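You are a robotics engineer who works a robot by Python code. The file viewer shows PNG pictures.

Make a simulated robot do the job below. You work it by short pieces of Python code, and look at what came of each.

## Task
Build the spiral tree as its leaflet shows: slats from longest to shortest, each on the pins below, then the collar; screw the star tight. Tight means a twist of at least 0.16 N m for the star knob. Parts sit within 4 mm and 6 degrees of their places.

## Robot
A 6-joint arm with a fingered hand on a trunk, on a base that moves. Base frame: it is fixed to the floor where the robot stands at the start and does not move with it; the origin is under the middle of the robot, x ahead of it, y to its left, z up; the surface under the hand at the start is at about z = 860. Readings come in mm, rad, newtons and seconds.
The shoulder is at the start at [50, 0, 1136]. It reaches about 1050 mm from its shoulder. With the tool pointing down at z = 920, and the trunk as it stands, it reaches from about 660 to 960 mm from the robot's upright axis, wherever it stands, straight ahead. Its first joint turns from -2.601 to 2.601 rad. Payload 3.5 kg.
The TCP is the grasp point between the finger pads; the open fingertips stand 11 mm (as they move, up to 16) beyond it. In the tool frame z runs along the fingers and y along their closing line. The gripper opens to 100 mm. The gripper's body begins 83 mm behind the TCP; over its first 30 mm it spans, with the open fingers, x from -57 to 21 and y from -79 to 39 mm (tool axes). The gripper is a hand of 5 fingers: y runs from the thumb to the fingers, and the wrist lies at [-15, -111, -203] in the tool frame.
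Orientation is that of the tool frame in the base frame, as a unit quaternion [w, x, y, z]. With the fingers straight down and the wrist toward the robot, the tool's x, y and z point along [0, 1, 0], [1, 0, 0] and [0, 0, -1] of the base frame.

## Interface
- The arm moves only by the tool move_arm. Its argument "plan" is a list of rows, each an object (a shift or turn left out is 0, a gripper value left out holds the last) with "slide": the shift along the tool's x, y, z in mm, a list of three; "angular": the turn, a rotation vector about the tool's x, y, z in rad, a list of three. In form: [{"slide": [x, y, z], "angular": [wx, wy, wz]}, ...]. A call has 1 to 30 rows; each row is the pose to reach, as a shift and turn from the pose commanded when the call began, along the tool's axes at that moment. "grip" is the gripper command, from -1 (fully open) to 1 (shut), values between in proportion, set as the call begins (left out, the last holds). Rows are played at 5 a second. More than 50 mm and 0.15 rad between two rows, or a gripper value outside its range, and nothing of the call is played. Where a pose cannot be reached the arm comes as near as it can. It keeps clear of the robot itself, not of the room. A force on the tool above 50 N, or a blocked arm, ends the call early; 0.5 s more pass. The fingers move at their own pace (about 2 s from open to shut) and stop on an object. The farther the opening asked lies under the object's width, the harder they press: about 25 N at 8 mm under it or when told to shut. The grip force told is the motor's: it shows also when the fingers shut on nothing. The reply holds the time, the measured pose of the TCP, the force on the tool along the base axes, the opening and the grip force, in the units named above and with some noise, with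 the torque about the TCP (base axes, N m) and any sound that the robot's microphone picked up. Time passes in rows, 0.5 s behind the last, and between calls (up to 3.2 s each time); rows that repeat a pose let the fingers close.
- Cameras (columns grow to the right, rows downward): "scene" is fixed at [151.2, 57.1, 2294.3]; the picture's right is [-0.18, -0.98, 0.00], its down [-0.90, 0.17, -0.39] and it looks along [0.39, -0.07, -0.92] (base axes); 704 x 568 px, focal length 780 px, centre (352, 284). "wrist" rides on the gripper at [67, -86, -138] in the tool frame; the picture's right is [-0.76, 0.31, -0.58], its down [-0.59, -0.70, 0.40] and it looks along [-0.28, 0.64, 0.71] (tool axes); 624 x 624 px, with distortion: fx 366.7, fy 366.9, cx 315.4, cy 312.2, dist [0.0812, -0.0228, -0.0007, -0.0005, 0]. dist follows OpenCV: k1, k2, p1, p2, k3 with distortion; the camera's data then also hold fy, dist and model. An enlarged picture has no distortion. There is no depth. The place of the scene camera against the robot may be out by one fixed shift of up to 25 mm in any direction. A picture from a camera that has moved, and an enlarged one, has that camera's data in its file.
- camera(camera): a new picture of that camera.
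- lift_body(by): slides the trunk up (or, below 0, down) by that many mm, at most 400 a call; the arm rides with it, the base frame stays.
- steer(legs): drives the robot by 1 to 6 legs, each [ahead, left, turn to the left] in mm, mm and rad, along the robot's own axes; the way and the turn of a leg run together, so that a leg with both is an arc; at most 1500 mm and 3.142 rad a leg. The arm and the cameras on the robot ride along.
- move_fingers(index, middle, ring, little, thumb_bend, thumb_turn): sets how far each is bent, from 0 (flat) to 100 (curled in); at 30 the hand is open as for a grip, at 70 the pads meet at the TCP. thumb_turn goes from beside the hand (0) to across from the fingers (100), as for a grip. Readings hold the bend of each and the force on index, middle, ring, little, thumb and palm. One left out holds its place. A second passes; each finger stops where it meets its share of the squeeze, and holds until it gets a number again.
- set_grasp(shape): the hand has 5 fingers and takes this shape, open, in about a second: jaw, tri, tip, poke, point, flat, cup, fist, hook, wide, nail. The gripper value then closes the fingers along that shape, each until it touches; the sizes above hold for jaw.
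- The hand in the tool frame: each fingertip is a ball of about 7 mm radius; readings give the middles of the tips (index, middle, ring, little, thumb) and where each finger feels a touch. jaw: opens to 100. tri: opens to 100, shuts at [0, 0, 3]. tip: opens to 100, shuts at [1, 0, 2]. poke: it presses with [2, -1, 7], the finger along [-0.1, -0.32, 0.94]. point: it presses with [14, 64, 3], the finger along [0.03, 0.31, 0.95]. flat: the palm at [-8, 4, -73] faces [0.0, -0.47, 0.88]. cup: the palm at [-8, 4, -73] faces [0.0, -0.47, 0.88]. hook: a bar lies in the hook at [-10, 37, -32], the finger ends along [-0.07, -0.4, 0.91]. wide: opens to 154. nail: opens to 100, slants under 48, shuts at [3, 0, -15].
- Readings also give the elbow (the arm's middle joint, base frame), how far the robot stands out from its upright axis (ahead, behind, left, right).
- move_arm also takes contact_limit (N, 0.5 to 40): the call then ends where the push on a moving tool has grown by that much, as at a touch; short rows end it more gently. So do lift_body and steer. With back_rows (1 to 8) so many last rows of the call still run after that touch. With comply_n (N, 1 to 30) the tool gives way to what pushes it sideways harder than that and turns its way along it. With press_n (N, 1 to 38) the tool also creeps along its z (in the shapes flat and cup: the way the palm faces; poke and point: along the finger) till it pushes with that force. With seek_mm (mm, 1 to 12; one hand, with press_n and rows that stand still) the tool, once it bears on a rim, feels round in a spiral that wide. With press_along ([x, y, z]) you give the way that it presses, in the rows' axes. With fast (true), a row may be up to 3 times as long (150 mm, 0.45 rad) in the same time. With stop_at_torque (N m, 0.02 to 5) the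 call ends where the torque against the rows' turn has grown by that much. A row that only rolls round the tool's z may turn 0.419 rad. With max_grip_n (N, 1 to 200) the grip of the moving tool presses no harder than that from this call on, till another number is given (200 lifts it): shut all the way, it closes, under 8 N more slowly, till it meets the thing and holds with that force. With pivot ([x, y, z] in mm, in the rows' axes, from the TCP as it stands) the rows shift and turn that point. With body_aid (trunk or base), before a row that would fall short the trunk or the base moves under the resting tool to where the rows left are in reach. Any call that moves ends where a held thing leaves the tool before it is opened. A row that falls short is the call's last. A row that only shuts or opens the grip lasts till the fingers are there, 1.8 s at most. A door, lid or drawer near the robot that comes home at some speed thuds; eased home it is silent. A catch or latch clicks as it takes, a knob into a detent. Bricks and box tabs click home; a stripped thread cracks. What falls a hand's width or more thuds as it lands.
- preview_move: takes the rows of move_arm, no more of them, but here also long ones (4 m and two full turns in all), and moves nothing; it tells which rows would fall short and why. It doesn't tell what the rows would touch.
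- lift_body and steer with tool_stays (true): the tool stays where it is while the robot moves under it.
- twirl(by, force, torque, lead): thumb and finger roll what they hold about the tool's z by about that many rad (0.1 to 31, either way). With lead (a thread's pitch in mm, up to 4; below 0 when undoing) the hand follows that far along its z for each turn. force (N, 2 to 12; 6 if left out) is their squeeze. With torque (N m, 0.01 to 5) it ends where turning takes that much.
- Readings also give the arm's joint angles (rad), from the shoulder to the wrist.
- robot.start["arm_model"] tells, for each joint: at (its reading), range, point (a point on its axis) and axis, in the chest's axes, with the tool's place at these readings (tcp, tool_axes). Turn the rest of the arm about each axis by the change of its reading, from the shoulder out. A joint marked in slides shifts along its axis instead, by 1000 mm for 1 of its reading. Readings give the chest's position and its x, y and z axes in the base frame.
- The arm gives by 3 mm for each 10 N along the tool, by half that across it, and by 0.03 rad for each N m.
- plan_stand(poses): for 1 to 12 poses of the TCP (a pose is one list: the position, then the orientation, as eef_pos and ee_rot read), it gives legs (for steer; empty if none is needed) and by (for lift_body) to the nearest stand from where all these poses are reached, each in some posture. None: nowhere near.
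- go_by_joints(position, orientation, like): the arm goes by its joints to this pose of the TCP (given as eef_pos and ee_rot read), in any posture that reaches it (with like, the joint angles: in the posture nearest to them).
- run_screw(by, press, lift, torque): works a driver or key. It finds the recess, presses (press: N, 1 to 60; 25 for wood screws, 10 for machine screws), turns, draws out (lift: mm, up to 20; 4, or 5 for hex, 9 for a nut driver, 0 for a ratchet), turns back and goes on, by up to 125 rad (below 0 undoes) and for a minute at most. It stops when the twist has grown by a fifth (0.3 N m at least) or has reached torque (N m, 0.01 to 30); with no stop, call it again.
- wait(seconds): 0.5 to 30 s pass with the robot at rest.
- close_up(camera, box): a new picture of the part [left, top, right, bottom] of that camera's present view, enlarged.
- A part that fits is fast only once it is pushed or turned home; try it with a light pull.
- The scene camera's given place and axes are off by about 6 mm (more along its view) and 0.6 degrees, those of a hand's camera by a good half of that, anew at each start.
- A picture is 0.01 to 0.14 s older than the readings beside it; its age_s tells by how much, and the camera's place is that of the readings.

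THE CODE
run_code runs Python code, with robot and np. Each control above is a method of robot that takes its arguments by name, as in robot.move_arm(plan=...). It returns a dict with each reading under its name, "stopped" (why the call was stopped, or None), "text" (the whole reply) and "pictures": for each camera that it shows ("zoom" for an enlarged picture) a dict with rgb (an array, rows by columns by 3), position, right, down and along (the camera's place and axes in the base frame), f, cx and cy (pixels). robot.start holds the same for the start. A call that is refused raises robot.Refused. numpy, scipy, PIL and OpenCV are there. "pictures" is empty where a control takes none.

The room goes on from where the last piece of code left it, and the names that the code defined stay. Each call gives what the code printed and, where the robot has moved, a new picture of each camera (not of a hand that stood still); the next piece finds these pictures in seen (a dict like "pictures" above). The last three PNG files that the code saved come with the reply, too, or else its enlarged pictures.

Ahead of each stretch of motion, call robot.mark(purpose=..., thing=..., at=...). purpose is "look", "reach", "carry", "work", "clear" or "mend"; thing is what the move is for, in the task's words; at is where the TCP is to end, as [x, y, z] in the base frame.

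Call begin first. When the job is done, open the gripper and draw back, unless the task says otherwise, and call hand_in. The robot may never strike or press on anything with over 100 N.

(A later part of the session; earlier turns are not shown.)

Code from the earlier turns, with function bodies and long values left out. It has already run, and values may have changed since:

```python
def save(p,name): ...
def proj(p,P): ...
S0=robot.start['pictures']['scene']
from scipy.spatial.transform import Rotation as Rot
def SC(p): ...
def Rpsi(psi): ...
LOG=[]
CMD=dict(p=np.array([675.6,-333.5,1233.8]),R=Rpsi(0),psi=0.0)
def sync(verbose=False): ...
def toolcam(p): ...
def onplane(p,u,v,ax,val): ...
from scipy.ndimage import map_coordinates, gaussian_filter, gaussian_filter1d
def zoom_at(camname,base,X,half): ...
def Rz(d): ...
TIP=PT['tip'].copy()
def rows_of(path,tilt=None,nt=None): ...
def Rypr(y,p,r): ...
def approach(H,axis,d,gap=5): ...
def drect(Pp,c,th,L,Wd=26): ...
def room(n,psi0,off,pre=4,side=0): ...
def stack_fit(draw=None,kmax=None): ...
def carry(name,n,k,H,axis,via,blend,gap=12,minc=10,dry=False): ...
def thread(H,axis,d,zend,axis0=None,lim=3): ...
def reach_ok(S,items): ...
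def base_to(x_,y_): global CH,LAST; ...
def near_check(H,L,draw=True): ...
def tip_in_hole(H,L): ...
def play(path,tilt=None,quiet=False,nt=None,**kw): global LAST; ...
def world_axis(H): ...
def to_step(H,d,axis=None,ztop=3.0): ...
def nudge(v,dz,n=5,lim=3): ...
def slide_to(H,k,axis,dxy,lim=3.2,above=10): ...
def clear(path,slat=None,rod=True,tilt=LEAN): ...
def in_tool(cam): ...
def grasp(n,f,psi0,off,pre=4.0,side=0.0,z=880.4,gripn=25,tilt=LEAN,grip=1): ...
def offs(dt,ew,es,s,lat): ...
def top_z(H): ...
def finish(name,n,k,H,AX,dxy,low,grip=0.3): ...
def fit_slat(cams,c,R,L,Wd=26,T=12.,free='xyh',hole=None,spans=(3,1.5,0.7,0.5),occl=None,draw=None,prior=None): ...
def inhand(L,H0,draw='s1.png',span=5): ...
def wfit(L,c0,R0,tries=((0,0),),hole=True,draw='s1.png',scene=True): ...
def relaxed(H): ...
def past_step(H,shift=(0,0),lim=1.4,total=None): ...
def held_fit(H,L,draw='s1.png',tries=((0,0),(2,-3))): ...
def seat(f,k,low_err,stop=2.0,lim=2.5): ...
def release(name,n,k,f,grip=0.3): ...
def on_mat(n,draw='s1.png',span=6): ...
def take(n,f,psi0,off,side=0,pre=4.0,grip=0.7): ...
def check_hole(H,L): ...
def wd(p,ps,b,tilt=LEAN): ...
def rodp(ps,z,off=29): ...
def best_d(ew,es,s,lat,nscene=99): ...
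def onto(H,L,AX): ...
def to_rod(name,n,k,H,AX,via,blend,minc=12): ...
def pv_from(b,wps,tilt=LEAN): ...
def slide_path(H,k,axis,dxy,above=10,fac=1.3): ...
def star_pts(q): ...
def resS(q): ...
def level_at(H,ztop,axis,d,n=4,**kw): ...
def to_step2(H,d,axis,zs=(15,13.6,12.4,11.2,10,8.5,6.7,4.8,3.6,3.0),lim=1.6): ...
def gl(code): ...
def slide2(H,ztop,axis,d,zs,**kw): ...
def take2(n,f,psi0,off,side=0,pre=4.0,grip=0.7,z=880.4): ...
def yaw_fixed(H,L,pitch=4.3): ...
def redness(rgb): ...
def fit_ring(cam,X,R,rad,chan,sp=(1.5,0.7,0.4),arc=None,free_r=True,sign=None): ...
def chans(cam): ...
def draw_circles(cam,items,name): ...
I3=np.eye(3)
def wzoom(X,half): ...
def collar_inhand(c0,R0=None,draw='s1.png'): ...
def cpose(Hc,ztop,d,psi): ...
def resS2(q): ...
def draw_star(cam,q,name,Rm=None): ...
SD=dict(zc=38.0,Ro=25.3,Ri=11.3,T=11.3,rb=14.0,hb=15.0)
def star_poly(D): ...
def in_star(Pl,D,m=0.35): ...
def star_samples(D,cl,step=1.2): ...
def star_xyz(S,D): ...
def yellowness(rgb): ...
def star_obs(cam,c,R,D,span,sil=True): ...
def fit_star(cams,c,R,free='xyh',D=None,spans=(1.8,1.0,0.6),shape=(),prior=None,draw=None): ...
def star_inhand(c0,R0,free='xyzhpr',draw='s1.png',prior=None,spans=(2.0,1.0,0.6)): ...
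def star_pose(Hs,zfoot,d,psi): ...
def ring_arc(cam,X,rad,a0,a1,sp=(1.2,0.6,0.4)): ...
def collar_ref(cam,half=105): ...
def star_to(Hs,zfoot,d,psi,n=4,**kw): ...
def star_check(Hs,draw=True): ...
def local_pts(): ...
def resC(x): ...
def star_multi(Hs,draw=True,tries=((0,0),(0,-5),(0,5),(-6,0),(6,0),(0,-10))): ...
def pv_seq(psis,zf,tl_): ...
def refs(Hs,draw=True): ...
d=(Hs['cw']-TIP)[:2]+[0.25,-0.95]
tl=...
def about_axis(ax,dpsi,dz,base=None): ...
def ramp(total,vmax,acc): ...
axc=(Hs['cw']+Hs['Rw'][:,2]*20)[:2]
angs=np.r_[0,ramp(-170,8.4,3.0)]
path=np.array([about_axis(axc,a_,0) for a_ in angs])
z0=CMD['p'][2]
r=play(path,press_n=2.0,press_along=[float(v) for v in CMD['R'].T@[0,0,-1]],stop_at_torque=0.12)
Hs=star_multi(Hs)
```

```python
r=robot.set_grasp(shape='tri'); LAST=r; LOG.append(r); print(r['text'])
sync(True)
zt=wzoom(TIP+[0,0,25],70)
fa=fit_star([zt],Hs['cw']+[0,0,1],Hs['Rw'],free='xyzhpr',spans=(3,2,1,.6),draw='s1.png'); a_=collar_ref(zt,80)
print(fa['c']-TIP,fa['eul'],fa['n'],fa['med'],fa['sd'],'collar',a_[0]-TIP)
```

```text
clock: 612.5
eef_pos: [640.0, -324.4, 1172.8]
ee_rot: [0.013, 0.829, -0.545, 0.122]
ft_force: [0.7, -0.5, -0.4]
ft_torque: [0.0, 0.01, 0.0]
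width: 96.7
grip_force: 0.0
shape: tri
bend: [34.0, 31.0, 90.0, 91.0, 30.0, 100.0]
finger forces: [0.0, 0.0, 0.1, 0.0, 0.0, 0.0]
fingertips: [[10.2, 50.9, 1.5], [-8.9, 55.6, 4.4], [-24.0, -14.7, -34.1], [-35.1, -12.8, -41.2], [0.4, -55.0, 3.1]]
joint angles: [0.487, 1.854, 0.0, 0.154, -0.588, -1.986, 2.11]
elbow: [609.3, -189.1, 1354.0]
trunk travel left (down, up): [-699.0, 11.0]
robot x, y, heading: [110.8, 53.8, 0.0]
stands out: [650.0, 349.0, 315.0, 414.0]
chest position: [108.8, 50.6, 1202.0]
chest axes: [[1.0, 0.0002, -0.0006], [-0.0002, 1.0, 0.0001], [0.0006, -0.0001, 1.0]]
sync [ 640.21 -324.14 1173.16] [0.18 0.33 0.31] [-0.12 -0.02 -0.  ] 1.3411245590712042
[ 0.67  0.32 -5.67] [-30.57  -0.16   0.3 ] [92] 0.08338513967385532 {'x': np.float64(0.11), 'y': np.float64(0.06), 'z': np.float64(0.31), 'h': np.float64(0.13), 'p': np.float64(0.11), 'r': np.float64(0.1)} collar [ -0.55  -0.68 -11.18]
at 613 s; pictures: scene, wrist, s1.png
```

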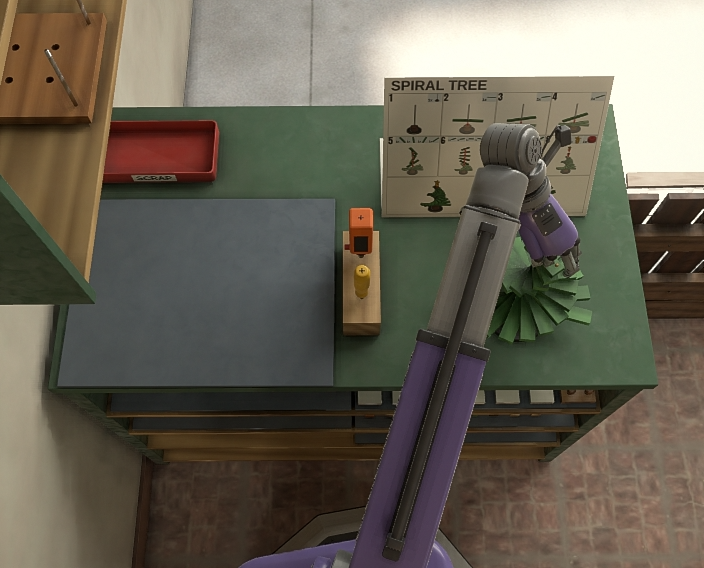

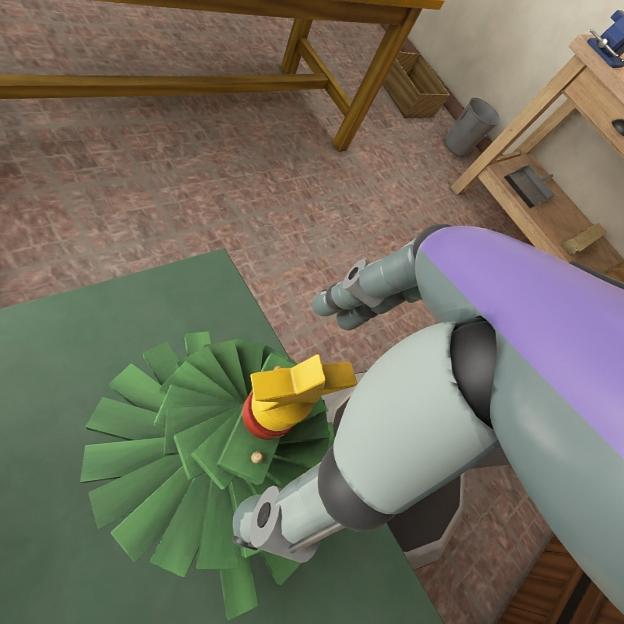

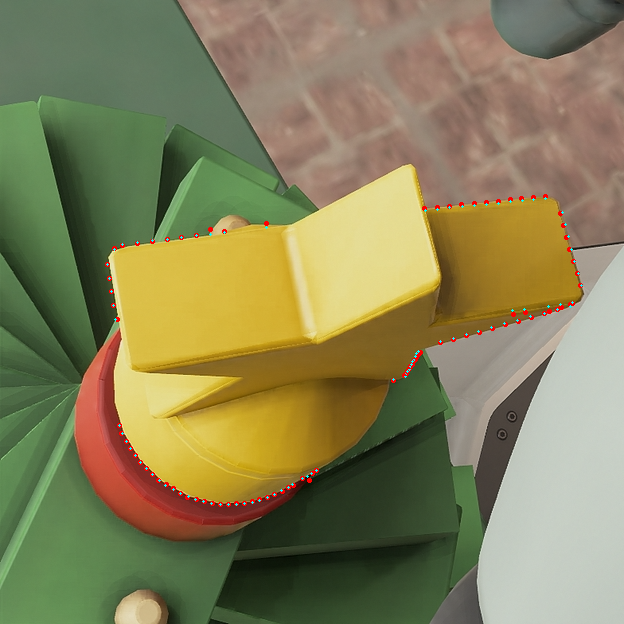

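```python
def tiltm(tx,ty): return Rot.from_rotvec(np.radians([tx,ty,0])).as_matrix()
def ok_at(ps_,tl_,z=1178):
    seq=[p_ for p_ in (-140,-90,-40) if p_<ps_]+[ps_] if ps_>-140 else [-130,ps_]
    path=np.array([[*TIP[:2],z,p_] for p_ in seq]); return robot.preview_move(plan=rows_of(path,tl_,1)[0])['text'].startswith('every')
def bis(lo,hi,tl_):
    while abs(hi-lo)>1.5:
        m=(lo+hi)/2
        if ok_at(m,tl_): lo=m
        else: hi=m
    return lo
for tx,ty in ((0,0),(0,8),(5,0),(10,0),(10,5),(15,0),(15,5),(20,0)):
    tl_=tiltm(tx,ty); a_,b_=bis(-130,-260,tl_),bis(0,90,tl_); print(tx,ty,round(a_),round(b_),round(b_-a_),(Rpsi(0)@tl_@[-15,-111,-203]).round())
```

```text
0 0 -142 21 163 [-111.  -15.  203.]
0 8 -151 21 172 [-111.  -43.  199.]
5 0 -143 20 163 [-93. -15. 212.]
10 0 -146 20 166 [-74. -15. 219.]
10 5 -154 20 174 [-74. -33. 217.]
15 0 -150 18 169 [-55. -15. 225.]
15 5 -160 18 179 [-55. -34. 223.]
20 0 -155 17 172 [-35. -15. 229.]
at 613 s; pictures: scene, wrist
```

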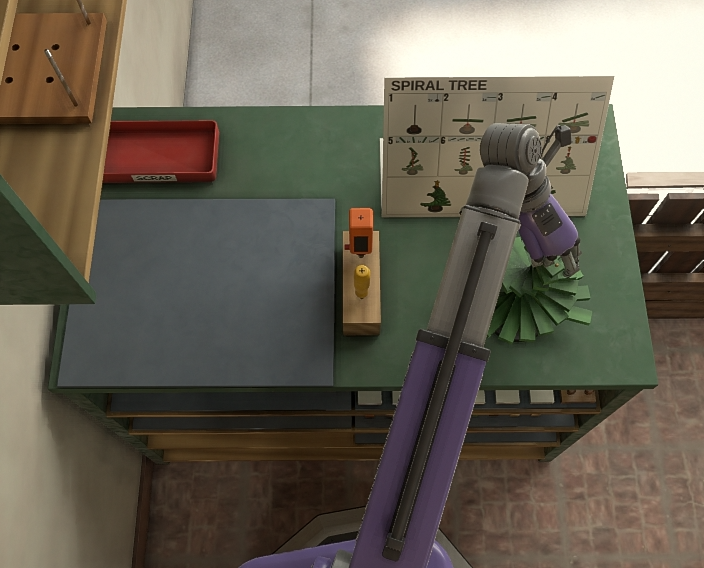

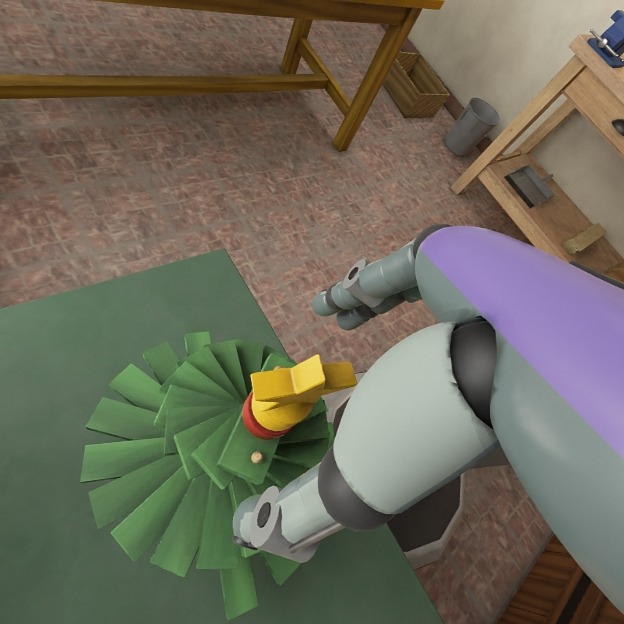

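```python
Pg=star_poly(SD); ed=np.concatenate([np.linspace(Pg[i],Pg[(i+1)%10],14) for i in range(10)])
inner=np.array([[x_,z_] for x_ in np.arange(-24,25,2.) for z_ in np.arange(16,65,2.) if in_star(np.array([x_,0,z_]),SD,0)])
SURF=np.concatenate([np.c_[ed[:,0],np.full(len(ed),y_),ed[:,1]] for y_ in(-5.6,-2,2,5.6)]+[np.c_[inner[:,0],np.full(len(inner),y_),inner[:,1]] for y_ in(-5.6,5.6)])
def tri_spheres(o):
    y=7+o/2
    return np.array([[9,y,2.5,7.5],[-9,y,4,7.5],[0,-y,3,8],[9,y+7,-12,8],[-9,y+8,-12,8],[0,-y-9,-12,10],[-26,28,-24,9.5],[-25.5,14,-22,9.5],[-25,0,-20,9.5],[-24,-14.7,-34,8],[-40,14,-30,9]])
def star_clear(path,tilts,opens,foot,head):
    Pw=foot+SURF@Rz(head).T; out=[]
    for w,tl_,o in zip(path,tilts,opens):
        S=tri_spheres(o); C=w[:3]+S[:,:3]@(Rpsi(w[3])@tl_).T; dd=np.linalg.norm(C[:,None]-Pw[None],axis=2).min(1)-S[:,3]; out.append((round(float(dd.min()),1),int(dd.argmin())))
    return out
AXC=TIP[:2]+[0.1,-0.1]; FOOTZ=TIP[2]-5.5; HEAD=-30.6; PS0,PS1=18.,-139.
zt_=FOOTZ+SD['zc']+5.2+3.8
angs=ramp(PS0-CMD['psi'],17,5); n=len(angs); T0=Rpsi(CMD['psi']).T@CMD['R']; rv=Rot.from_matrix(T0).as_rotvec(); nt=6
path=np.array([[*(CMD['p'][:2]+(AXC-CMD['p'][:2])*min(1,(i+1)/5)),CMD['p'][2]+(zt_-CMD['p'][2])*min(1,(i+1)/3),CMD['psi']+a_] for i,a_ in enumerate(angs)])
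tilts=[Rot.from_rotvec(rv*(1-min(1,(i+1)/nt))).as_matrix() for i in range(n)]
print(n,zt_,star_clear(path,tilts,[max(60,96-10*i) for i in range(n)],np.r_[AXC,FOOTZ],HEAD))
print(robot.preview_move(plan=rows_of(path,np.eye(3),nt)[0])['text'].split('\n')[0])
print([ (o,star_clear([path[-1]],[np.eye(3)],[o],np.r_[AXC,FOOTZ],HEAD)) for o in (60,50,40,34)])
```

```text
14 1182.1825667799853 [(5.1, 8), (6.0, 8), (8.8, 8), (9.6, 8), (10.8, 8), (11.8, 0), (6.6, 0), (4.7, 2), (4.2, 2), (3.9, 2), (5.5, 2), (6.8, 1), (9.1, 1), (10.2, 1)]
every row is in reach
[(60, [(10.2, 1)]), (50, [(5.7, 1)]), (40, [(1.5, 1)]), (34, [(-0.9, 1)])]
at 613 s; pictures: scene, wrist
```

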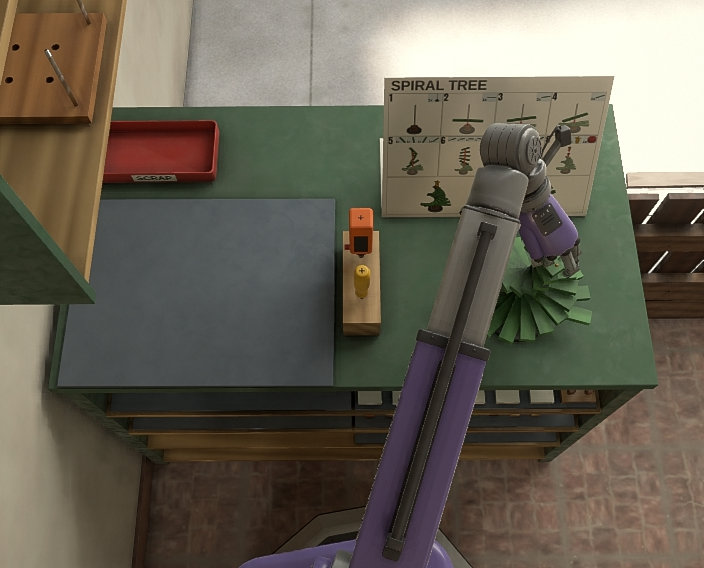

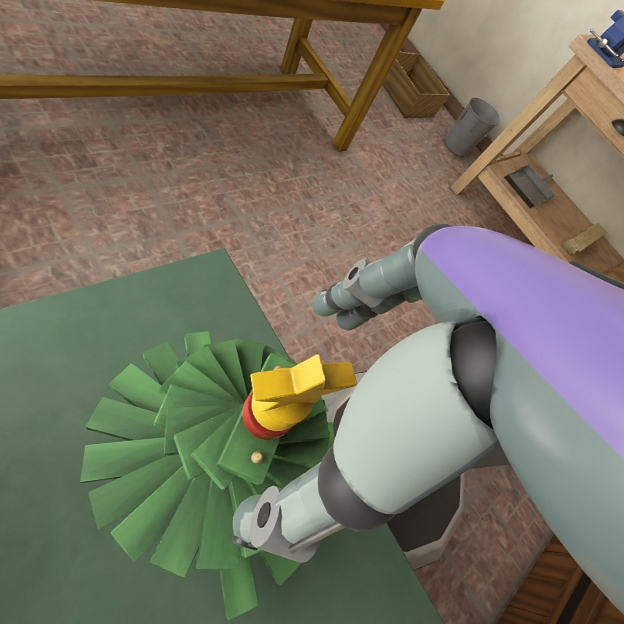

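```python
robot.mark(purpose='work',thing='star',at=[float(v) for v in path[-1][:3]])
r=play(path,tilt=np.eye(3),nt=nt,fast=True,grip=-0.32); print(r['fingertips'],r['finger forces'])
def star_world(head,footz,draw=True,quiet=False):
    zt=wzoom(TIP+[0,0,25],70); best=None
    for dh in (0,-8,8,-16,16,-25,25):
        try: fa=fit_star([zt],np.r_[AXC,footz],Rz(head+dh),free='xyh',spans=(3,2,1,.6))
        except Exception: continue
        fa['sc']=fa['n'][0]-200*fa['med']
        if best is None or fa['sc']>best['sc']: best=fa
        if fa['n'][0]>85 and fa['med']<0.1: break
    fa=fit_star([zt],best['c'],best['R'],free='xyzh',spans=(1,.6),draw='s1.png' if draw else None); a_=collar_ref(zt,70)
    zs=SC(zoom_at('scene',SC(S0),TIP+[0,0,20],35))
    try:
        fb=fit_star([zs],np.r_[TIP[:2],fa['c'][2]],fa['R'],free='xyh',draw='s2.png' if draw else None)
        o_=(fb['c']-TIP)[:2]; v_=(TIP-zs['position']); sl=v_[:2]/-v_[2]; zsc=fa['c'][2]-TIP[2]+(o_@sl)/(sl@sl); msg='scene foot z %.1f side %.1f head %.1f n %d'%(zsc,o_@[sl[1],-sl[0]]/np.linalg.norm(sl),fb['eul'][0],fb['n'][0])
    except Exception: msg='scene hidden'
    print('star',fa['c']-TIP,'head %.1f'%fa['eul'][0],fa['n'],'%.2f'%fa['med'],'collar',(a_[0]-TIP)[:2],'|',msg)
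    return fa
fa=star_world(HEAD+180,FOOTZ)
```

```text
t 615.7 stop  pos [ 641.8 -329.3 1181.4] err [ 0.37 -1.03 -0.78] mrad [-1. -4. -3.] F [0.7, -0.4, 0.1] T [0.0, -0.02, 0.0] w 65.9 gf 0.2 []
[[8.3, 39.4, 4.1], [-9.4, 40.2, 3.9], [-23.9, -16.7, -40.9], [-34.3, -16.0, -48.3], [-0.5, -41.8, 3.1]] [0.1, 0.0, 0.0, 0.1, 0.0, 0.1]
star [-0.82  0.65 -5.53] head 148.6 [96] 0.09 collar [-0.17  0.89] | scene foot z -7.3 side 0.2 head 152.6 n 80
at 616 s; pictures: scene, wrist, s1.png, s2.png
```

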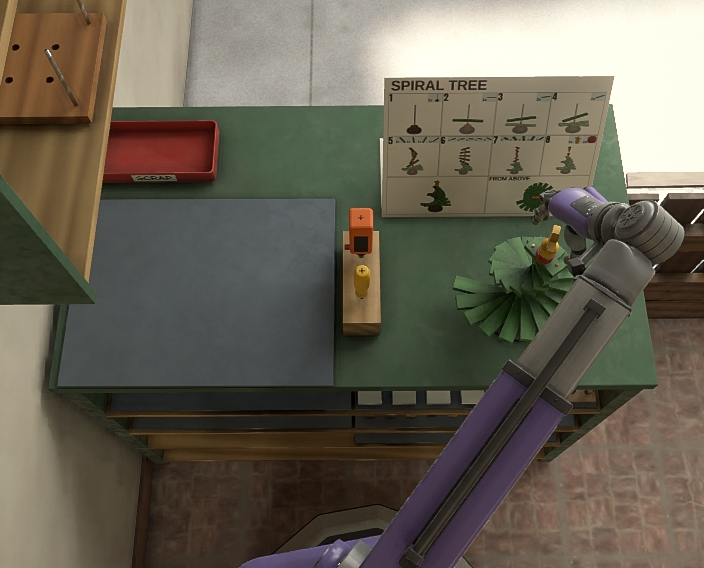

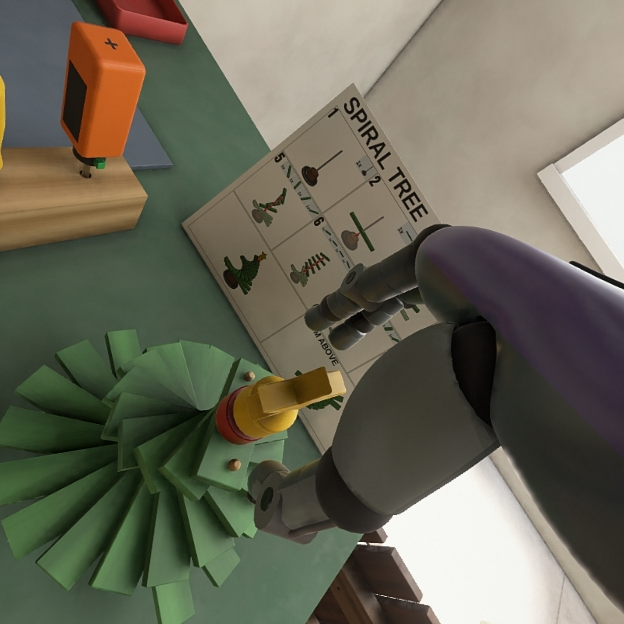

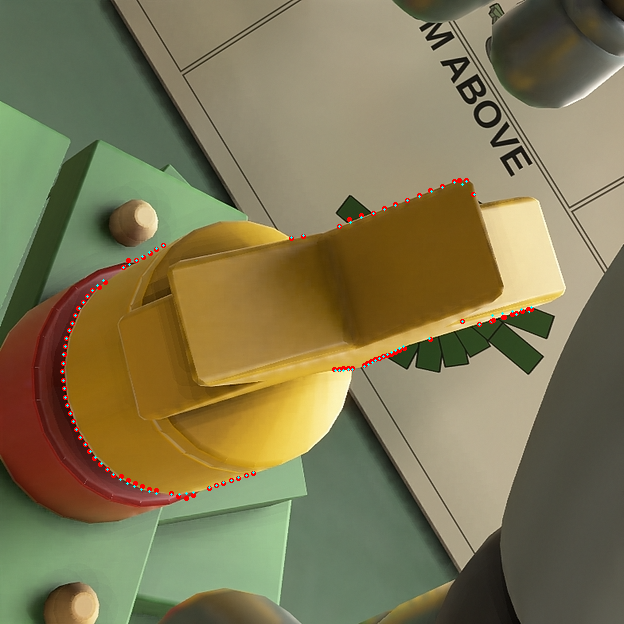

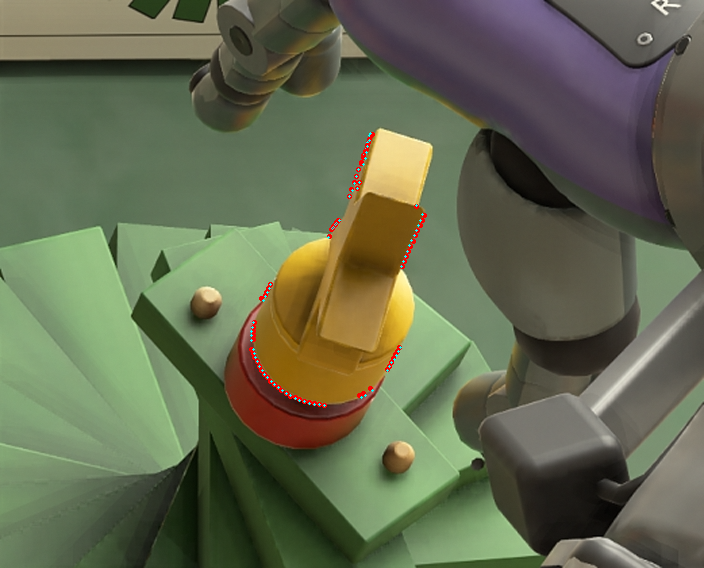

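```python
def foot_z(cam,ax=None,half=55,rad=13.95,zr=(-13,-3),draw=None):
    ax=TIP[:2] if ax is None else ax
    v_=np.array(cam['position'])[:2]-ax; a0=np.arctan2(v_[1],v_[0]); A=a0+np.radians(np.linspace(-half,half,45)); G=np.sqrt(cam['rgb'][...,1].astype(float))
    zz=np.arange(zr[0],zr[1],0.02); Pw=np.stack(np.broadcast_arrays(ax[0]+rad*np.cos(A)[None],ax[1]+rad*np.sin(A)[None],TIP[2]+zz[:,None]),-1)
    uv=proj(cam,Pw.reshape(-1,3)).reshape(len(zz),len(A),2); pr=map_coordinates(G,[uv[...,1],uv[...,0]],order=1,mode='nearest')
    gr=gaussian_filter1d(pr,10,axis=0,order=1,mode='nearest'); zi=zz[gr.argmax(0)]
    if draw: draw_circles(cam,[(np.r_[ax,TIP[2]+np.median(zi)],I3,rad,'cyan')],draw)
    return float(np.median(zi)),float(np.percentile(zi,75)-np.percentile(zi,25))
def scene_zoom(): return SC(zoom_at('scene',SC(S0),TIP+[0,0,15],30))
zs=scene_zoom(); print(foot_z(zs,draw='s1.png'))
zt=wzoom(TIP+[0,0,0],55); print(foot_z(zt,draw='s2.png'))
```

```text
(-6.780000000000133, 0.27999999999999403)
(-7.240000000000123, 0.49999999999998934)
at 616 s; pictures: s1.png, s2.png
```

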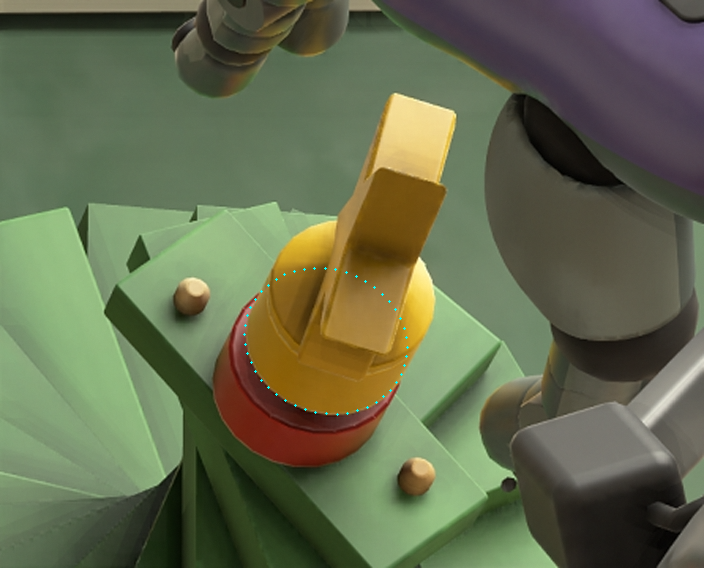

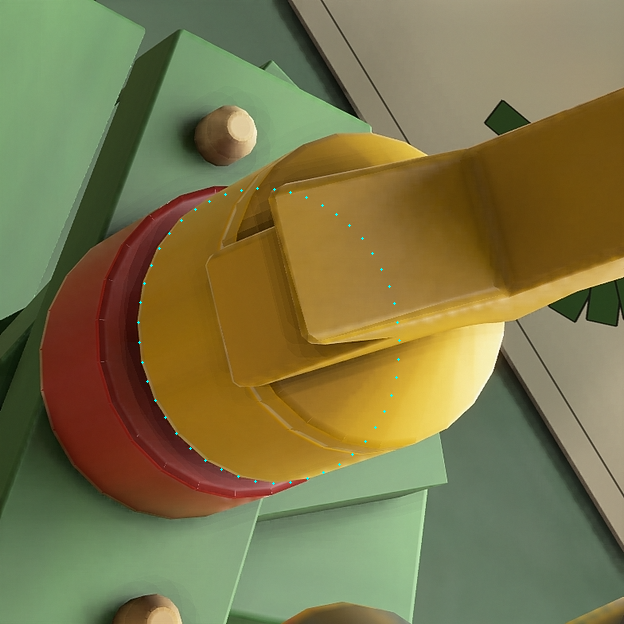

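```python
def stroke(ps_end,dz=0.55,grip=0.9,vmax=13,acc=4.5,tq=0.12,**kw):
    angs=np.r_[0,ramp(ps_end-CMD['psi'],vmax,acc)]; p0=CMD['p'].copy()
    path=np.array([[p0[0],p0[1],p0[2]-dz*a_/angs[-1],CMD['psi']+a_] for a_ in angs])
    t=robot.preview_move(plan=rows_of(path)[0])['text'].split('\n')[0]
    if not t.startswith('every'): raise RuntimeError(t)
    if grip is not None: kw['grip']=grip
    r=play(path,stop_at_torque=tq,**kw); print(r['finger forces'],r['fingertips'][:2],r['fingertips'][4],'psi %.1f'%CMD['psi'],r['stopped']); return r
r=stroke(PS1)
fa=star_world(PS1+90+8,TIP[2]-6.5,draw=True)
```

```text
t 621.1 stop  pos [ 642.7 -327.3 1183.6] err [1.27 0.97 1.97] mrad [-8. -7.  4.] F [3.0, 1.5, 0.7] T [-0.03, -0.04, 0.02] w 12.9 gf 25.2 []
[12.8, 6.0, 0.0, 0.0, 21.4, 0.1] [[7.5, 9.5, 3.3], [-8.9, 16.8, 1.9]] [-2.3, -9.5, 1.9] psi -139.0 None
star [-0.61 -0.28 -5.17] head -25.6 [58] 0.07 collar [-1.06  0.61] | scene foot z -8.1 side 0.6 head -38.7 n 43
at 621 s; pictures: scene, wrist, s1.png, s2.png
```

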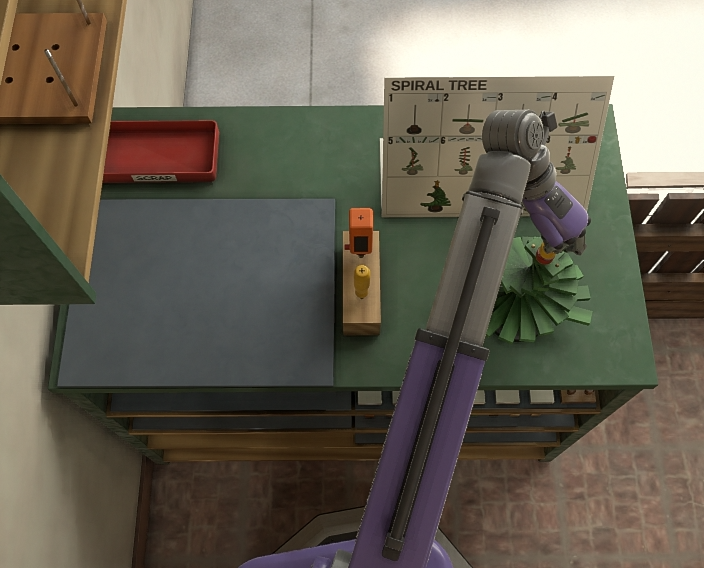

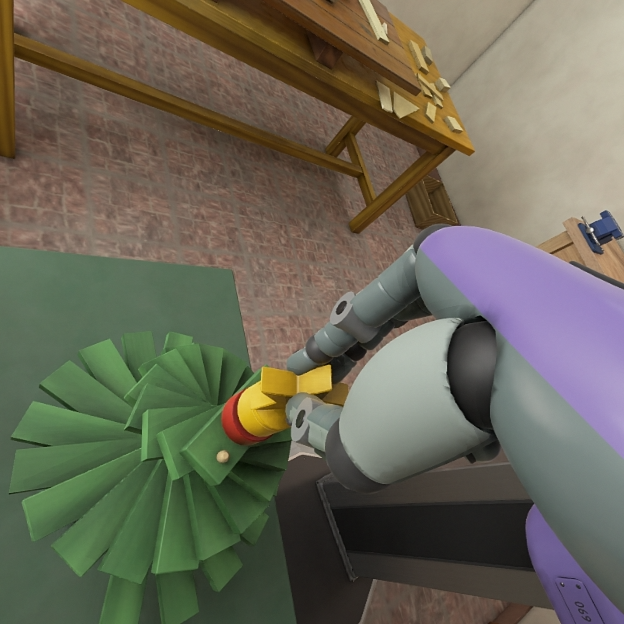

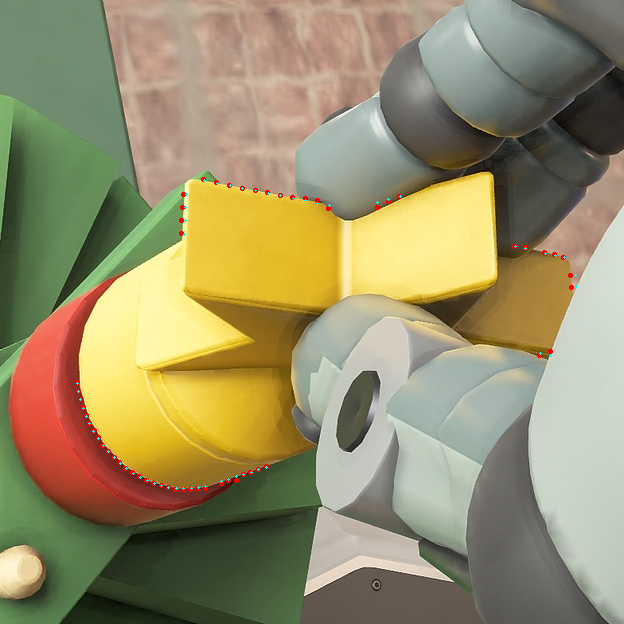

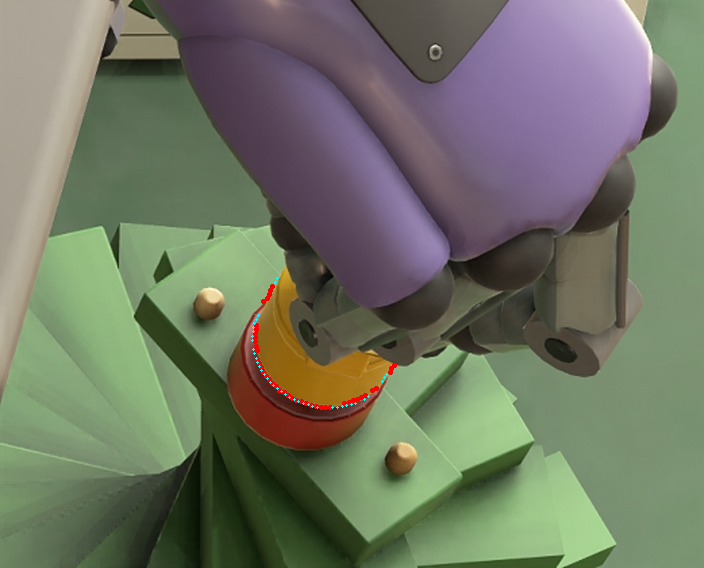

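```python
zs=scene_zoom(); print(foot_z(zs,half=45))
TH=np.array([0,-57.5,3.0]); RS=21.0
def thumb_pose(ang,rad,z,psi):
    X=np.r_[AXC+rad*np.array([np.cos(np.radians(ang)),np.sin(np.radians(ang))]),z]; return np.r_[X-Rpsi(psi)@TH,psi]
HEAD=-25.6; FOOTZ=TIP[2]-6.8; zth=FOOTZ+SD['zc']+4.6
ps0=CMD['psi']; a0=ps0+180
rows=[np.r_[CMD['p'],ps0]]
for ang,rad,dps in ((a0,53,1),(a0-1,46,3),(a0-3,38,6),(a0-6,30,9),(a0-12,24,12),(a0-22,21.5,15)): rows.append(thumb_pose(ang,rad,zth,ps0+dps))
ang=a0-22
for i in range(23):
    ang-=(12,16)[i] if i<2 else (19 if i<21 else (14,7)[i-21]); rows.append(thumb_pose(ang,RS,zth-1.25*max(0,(HEAD+37-ang))/360,ps0+15+1.9*(i+1)))
path=np.array(rows); print(len(path),ang,path[-1],np.linalg.norm(np.diff(path[:,:3],axis=0),axis=1).round(1))
print(robot.preview_move(plan=rows_of(path)[0])['text'].split('\n')[0], clear(path,rod=False,tilt=np.eye(3)))
```

```text
(-7.340000000000121, 1.1799999999999748)
30 -391.0 [ 669.12 -395.77 1178.09  -80.3 ] [5.1 7.5 8.9 8.8 7.5 6.6 5.9 7.  7.5 6.9 6.2 5.6 5.1 5.  5.3 5.8 6.4 7.1 7.7 8.3 8.6 8.8 8.8 8.6 8.2 7.7 7.  4.7 2.1]
every row is in reach {}
at 621 s; pictures: scene, wrist, 2461_zoom.png
```

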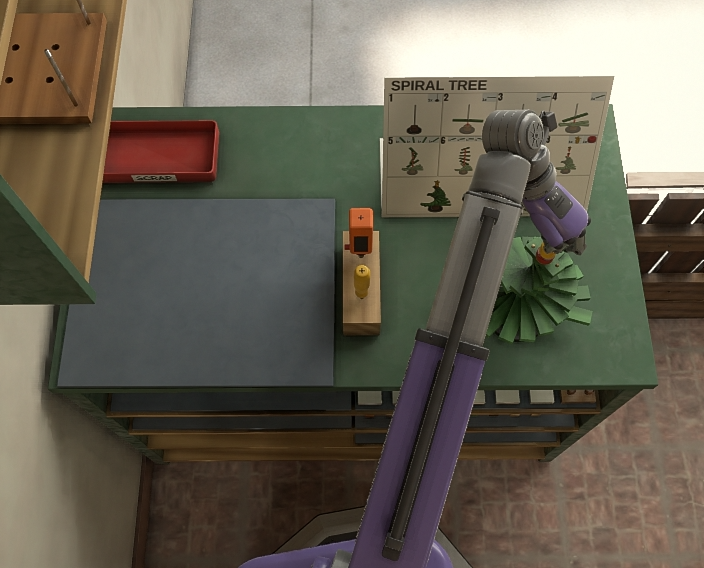

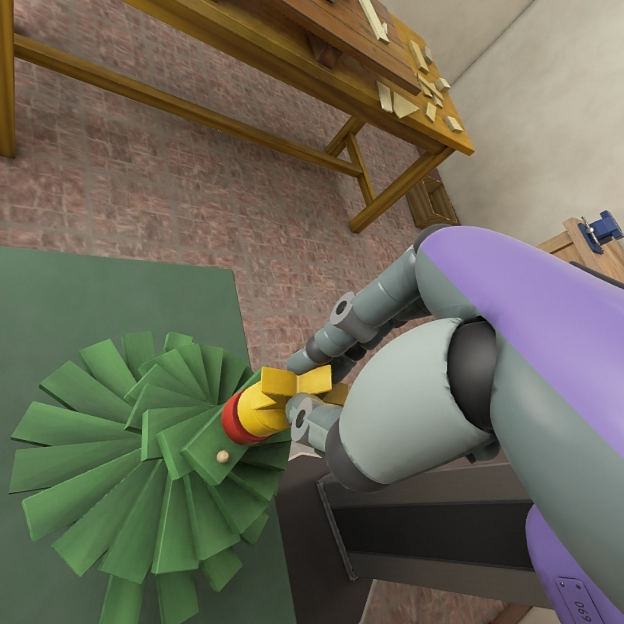

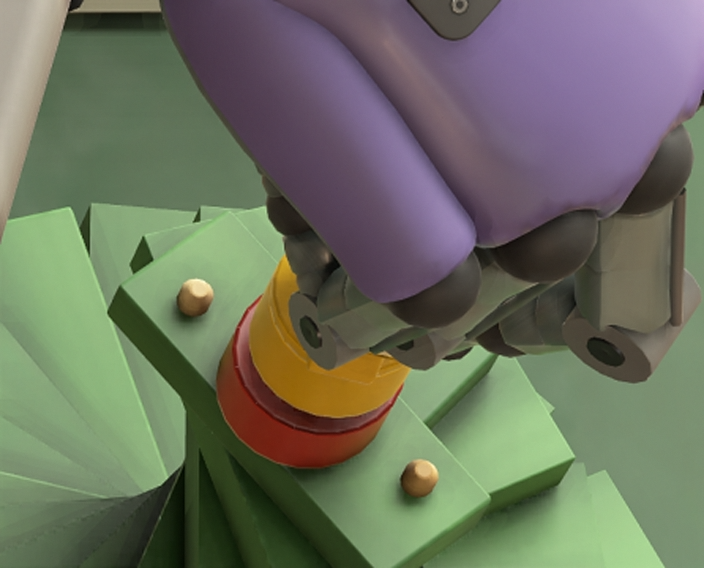

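```python
b=toolcam(robot.camera(camera='wrist')['pictures']['wrist'])
for nm_,uv_,tip_ in (('open 97',(265,515),(0.4,-55,3.1)),('open 66',(267,495),(-0.5,-41.8,3.1)),('open 35',(283,457),(0,-25.3,3))):
    print(nm_,[onplane(b,*uv_,0,x_).round(1) for x_ in(7,9)],tip_,proj(b,tip_))
```

```text
open 97 [array([  7. , -56.1, -17.8]), array([  9. , -57. , -21.8])] (0.4, -55, 3.1) [252.49 520.74]
open 66 [array([  7. , -50.1, -14. ]), array([  9. , -51.1, -18.2])] (-0.5, -41.8, 3.1) [269.27 483.72]
open 35 [array([  7. , -37.4, -15.1]), array([  9. , -38.9, -19.2])] (0, -25.3, 3) [284.33 442.12]
at 621 s; pictures: none, as the robot has not moved
```

```python
robot.mark(purpose='work',thing='star',at=[float(v) for v in path[-1][:3]])
r=play(path,grip=-1,contact_limit=6); print(r['finger forces'],r['fingertips'][4],r.get('touch'),r['stopped'])
def thumb_polar():
    X=CMD['p']+CMD['R']@TH; v_=X[:2]-AXC; return np.degrees(np.arctan2(v_[1],v_[0])),np.linalg.norm(v_),X[2]
print(thumb_polar())
zs=scene_zoom(); print(foot_z(zs,half=45,draw='s2.png'))
zt=wzoom(TIP+[0,0,20],80); save(zt,'s1.png')
```

```text
t 631.7 stop  pos [ 670.1 -394.8 1178.5] err [0.98 0.97 0.41] mrad [-4.  2. -3.] F [0.8, 0.5, 0.3] T [-0.02, 0.01, -0.14] w 98.5 gf 0.2 []
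[0.0, 0.0, 0.0, 0.0, 2.1, 0.0] [1.0, -61.4, 2.4] [None, None, None, None, [-4.8, -58.2, 0.8]] None
(np.float64(-30.999999999999968), np.float64(20.99999999999999), np.float64(1175.0853445577632))
(-7.900000000000109, 4.299999999999908)
at 632 s; pictures: scene, wrist, s2.png, s1.png
```

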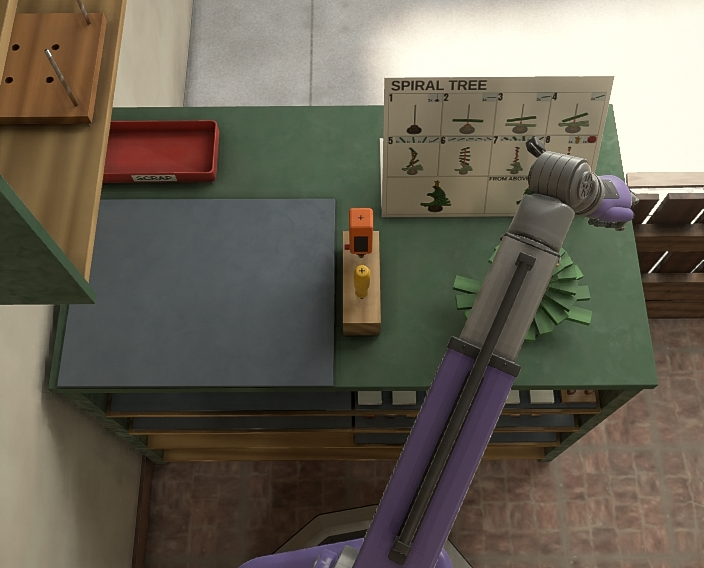

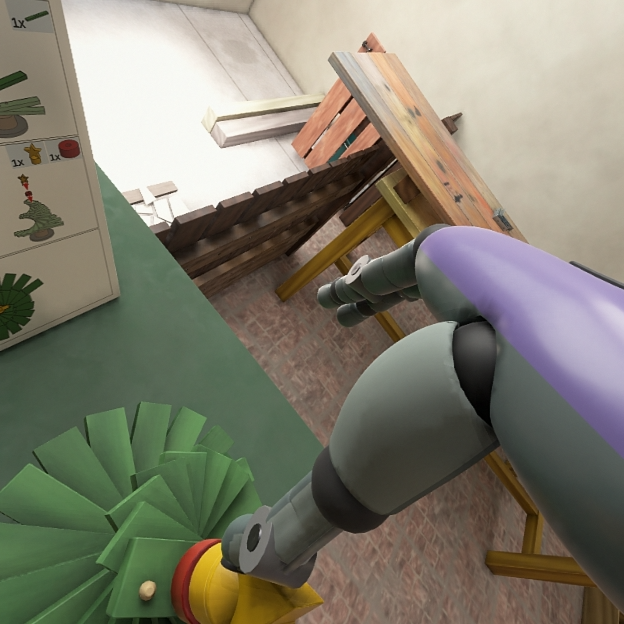

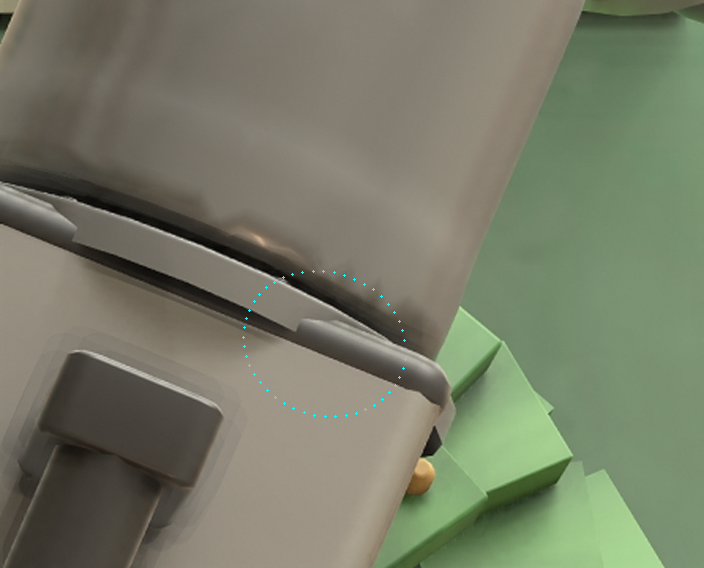

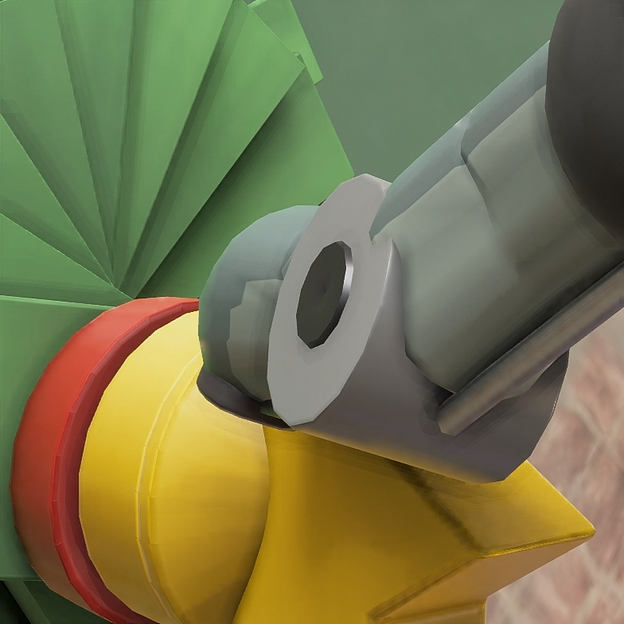

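```python
def gap_w(draw='s1.png',half=35):
    zt=wzoom(TIP+[0,0,-10],60); fz=foot_z(zt,half=half,zr=(-14,-3))
    v_=np.array(zt['position'])[:2]-TIP[:2]; a0=np.arctan2(v_[1],v_[0]); A=a0+np.radians(np.linspace(-half,half,45)); Rr=np.sqrt(zt['rgb'][...,0].astype(float))-np.sqrt(zt['rgb'][...,1].astype(float))
    ax=TIP[:2]+[-0.15,0.5]; zz=np.arange(-30,-20,0.02); Pw=np.stack(np.broadcast_arrays(ax[0]+14.95*np.cos(A)[None],ax[1]+14.95*np.sin(A)[None],TIP[2]+zz[:,None]),-1)
    uv=proj(zt,Pw.reshape(-1,3)).reshape(len(zz),len(A),2); pr=map_coordinates(Rr,[uv[...,1],uv[...,0]],order=1,mode='nearest')
    zb=np.median(zz[gaussian_filter1d(pr,10,axis=0,order=1,mode='nearest').argmax(0)])
    if draw: draw_circles(zt,[(TIP+[0,0,fz[0]],I3,13.95,'cyan'),(np.r_[ax,TIP[2]+zb],I3,14.95,'white'),(np.r_[ax,TIP[2]+zb+14],I3,14.95,'blue')],draw)
    print('foot',fz,'collar bottom %.2f'%zb,'gap %.2f'%(fz[0]-zb-14)); return fz[0]-zb-14
gap_w()
```

```text
foot (-5.020000000000191, 0.4399999999999906) collar bottom -23.36 gap 4.34
at 632 s; pictures: s1.png
```

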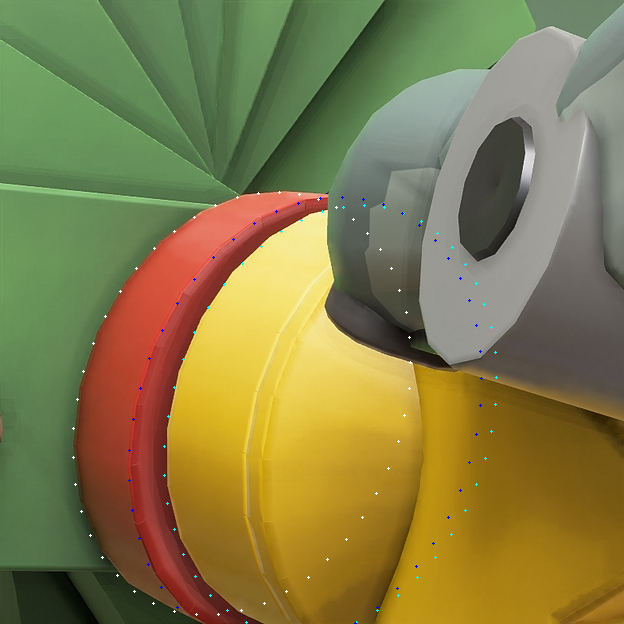

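```python
def stir(total,psi_end,lim=3.5,vmax=19,lead=1.25):
    a0,_,z0=thumb_polar(); angs=ramp(total,vmax,8); ps0=CMD['psi']
    path=np.array([thumb_pose(a0-a_,RS,z0-lead*a_/360,ps0+(psi_end-ps0)*a_/total) for a_ in angs]); assert len(path)<=30
    t=robot.preview_move(plan=rows_of(path)[0])['text'].split('\n')[0]; print(len(path),clear(path,rod=False,tilt=np.eye(3)))
    if not t.startswith('every'): raise RuntimeError(t)
    robot.mark(purpose='work',thing='star',at=[float(v) for v in path[-1][:3]])
    r=play(path,contact_limit=lim); print(r['finger forces'],r['fingertips'][4],r.get('touch'),r['stopped'],thumb_polar()); return r
r=stir(500,-5)
zs=scene_zoom(); print(foot_z(zs,half=45,draw='s2.png')); gap_w()
```

```text
29 {}
t 640.2 stop  pos [ 678.6 -335.9 1177.3] err [0.63 0.67 0.95] mrad [4. 1. 4.] F [-0.3, -2.4, -0.4] T [-0.01, 0.0, 0.1] w 97.5 gf 0.0 []
[0.1, 0.0, 0.1, 0.1, 1.8, 0.1] [0.4, -59.4, 1.6] [None, None, None, None, [7.4, -58.1, -0.6]] None (np.float64(-171.00000000000003), np.float64(21.000000000000014), np.float64(1173.349233446652))
(-9.560000000000073, 0.47999999999998977)
foot (-9.640000000000093, 1.4599999999999689) collar bottom -24.36 gap 0.72
at 640 s; pictures: scene, wrist, s2.png, s1.png
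```

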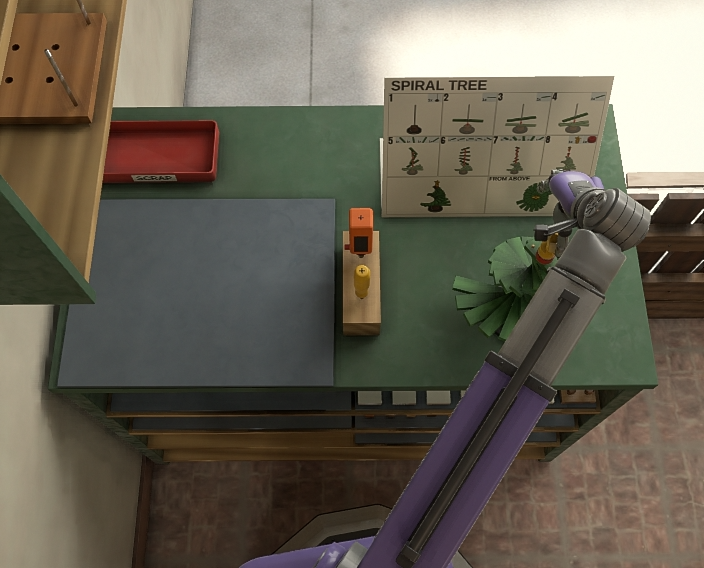

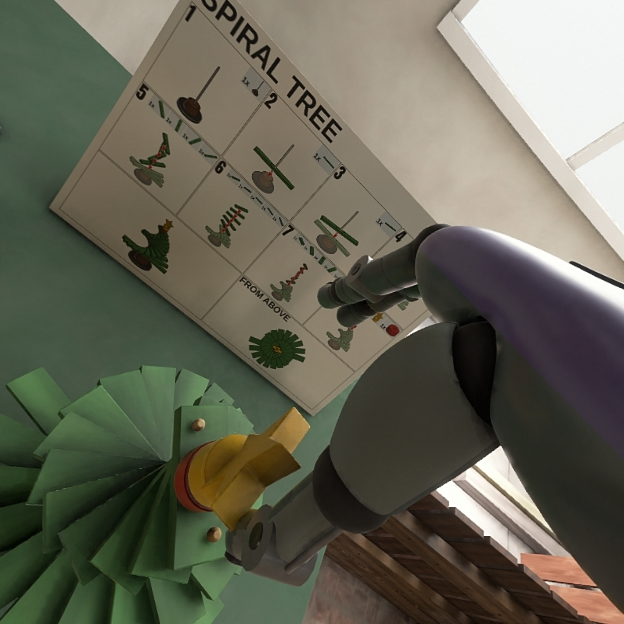

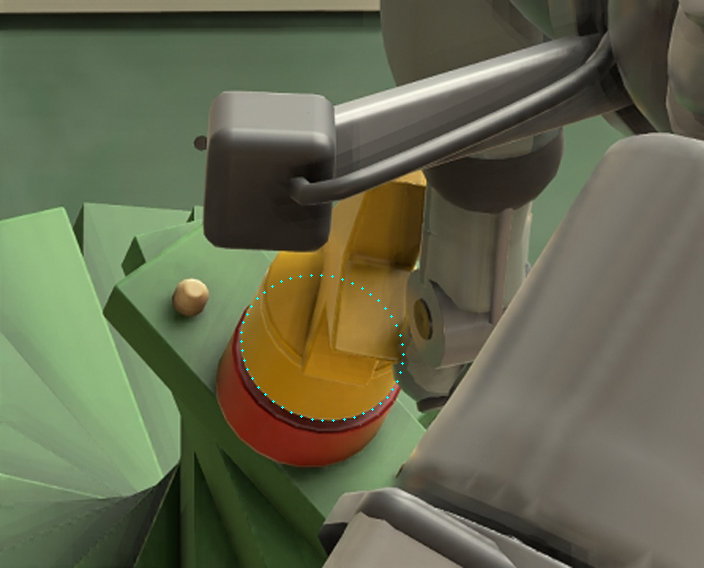

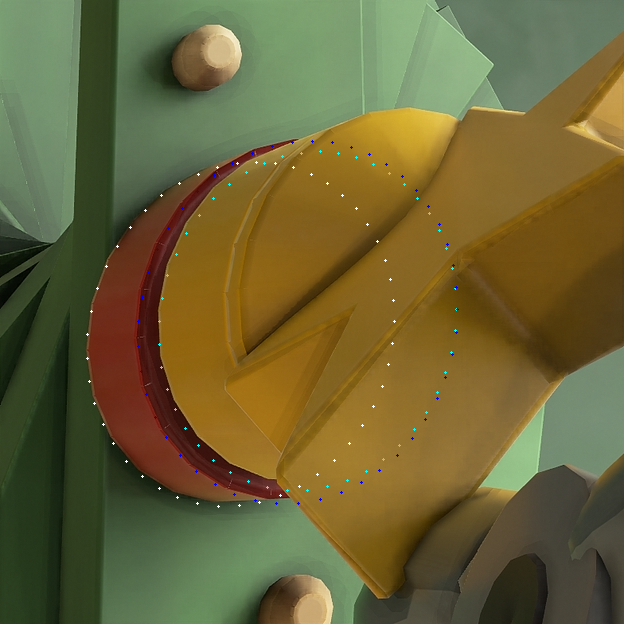

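```python
r=stir(500,0,lim=3.0,lead=1.1)
zs=scene_zoom(); print(foot_z(zs,half=45,draw='s2.png')); gap_w()
```

```text
29 {}
t 648.4 stop  pos [ 712.7 -312.  1176.6] err [-0.01  0.42  1.78] mrad [ 3.  0. -8.] F [-1.1, 2.4, -0.1] T [0.0, -0.05, -0.14] w 97.8 gf 0.0 []
[0.0, 0.1, 0.0, 0.0, 2.6, 0.0] [1.3, -65.9, 0.7] [None, None, None, None, [-4.6, -62.4, -1.2]] None (np.float64(49.0), np.float64(20.999999999999982), np.float64(1171.8214556688743))
(-8.120000000000104, 4.499999999999904)
foot (-7.120000000000147, 0.27999999999999403) collar bottom -20.32 gap -0.80
at 648 s; pictures: scene, wrist, s2.png, s1.png
```

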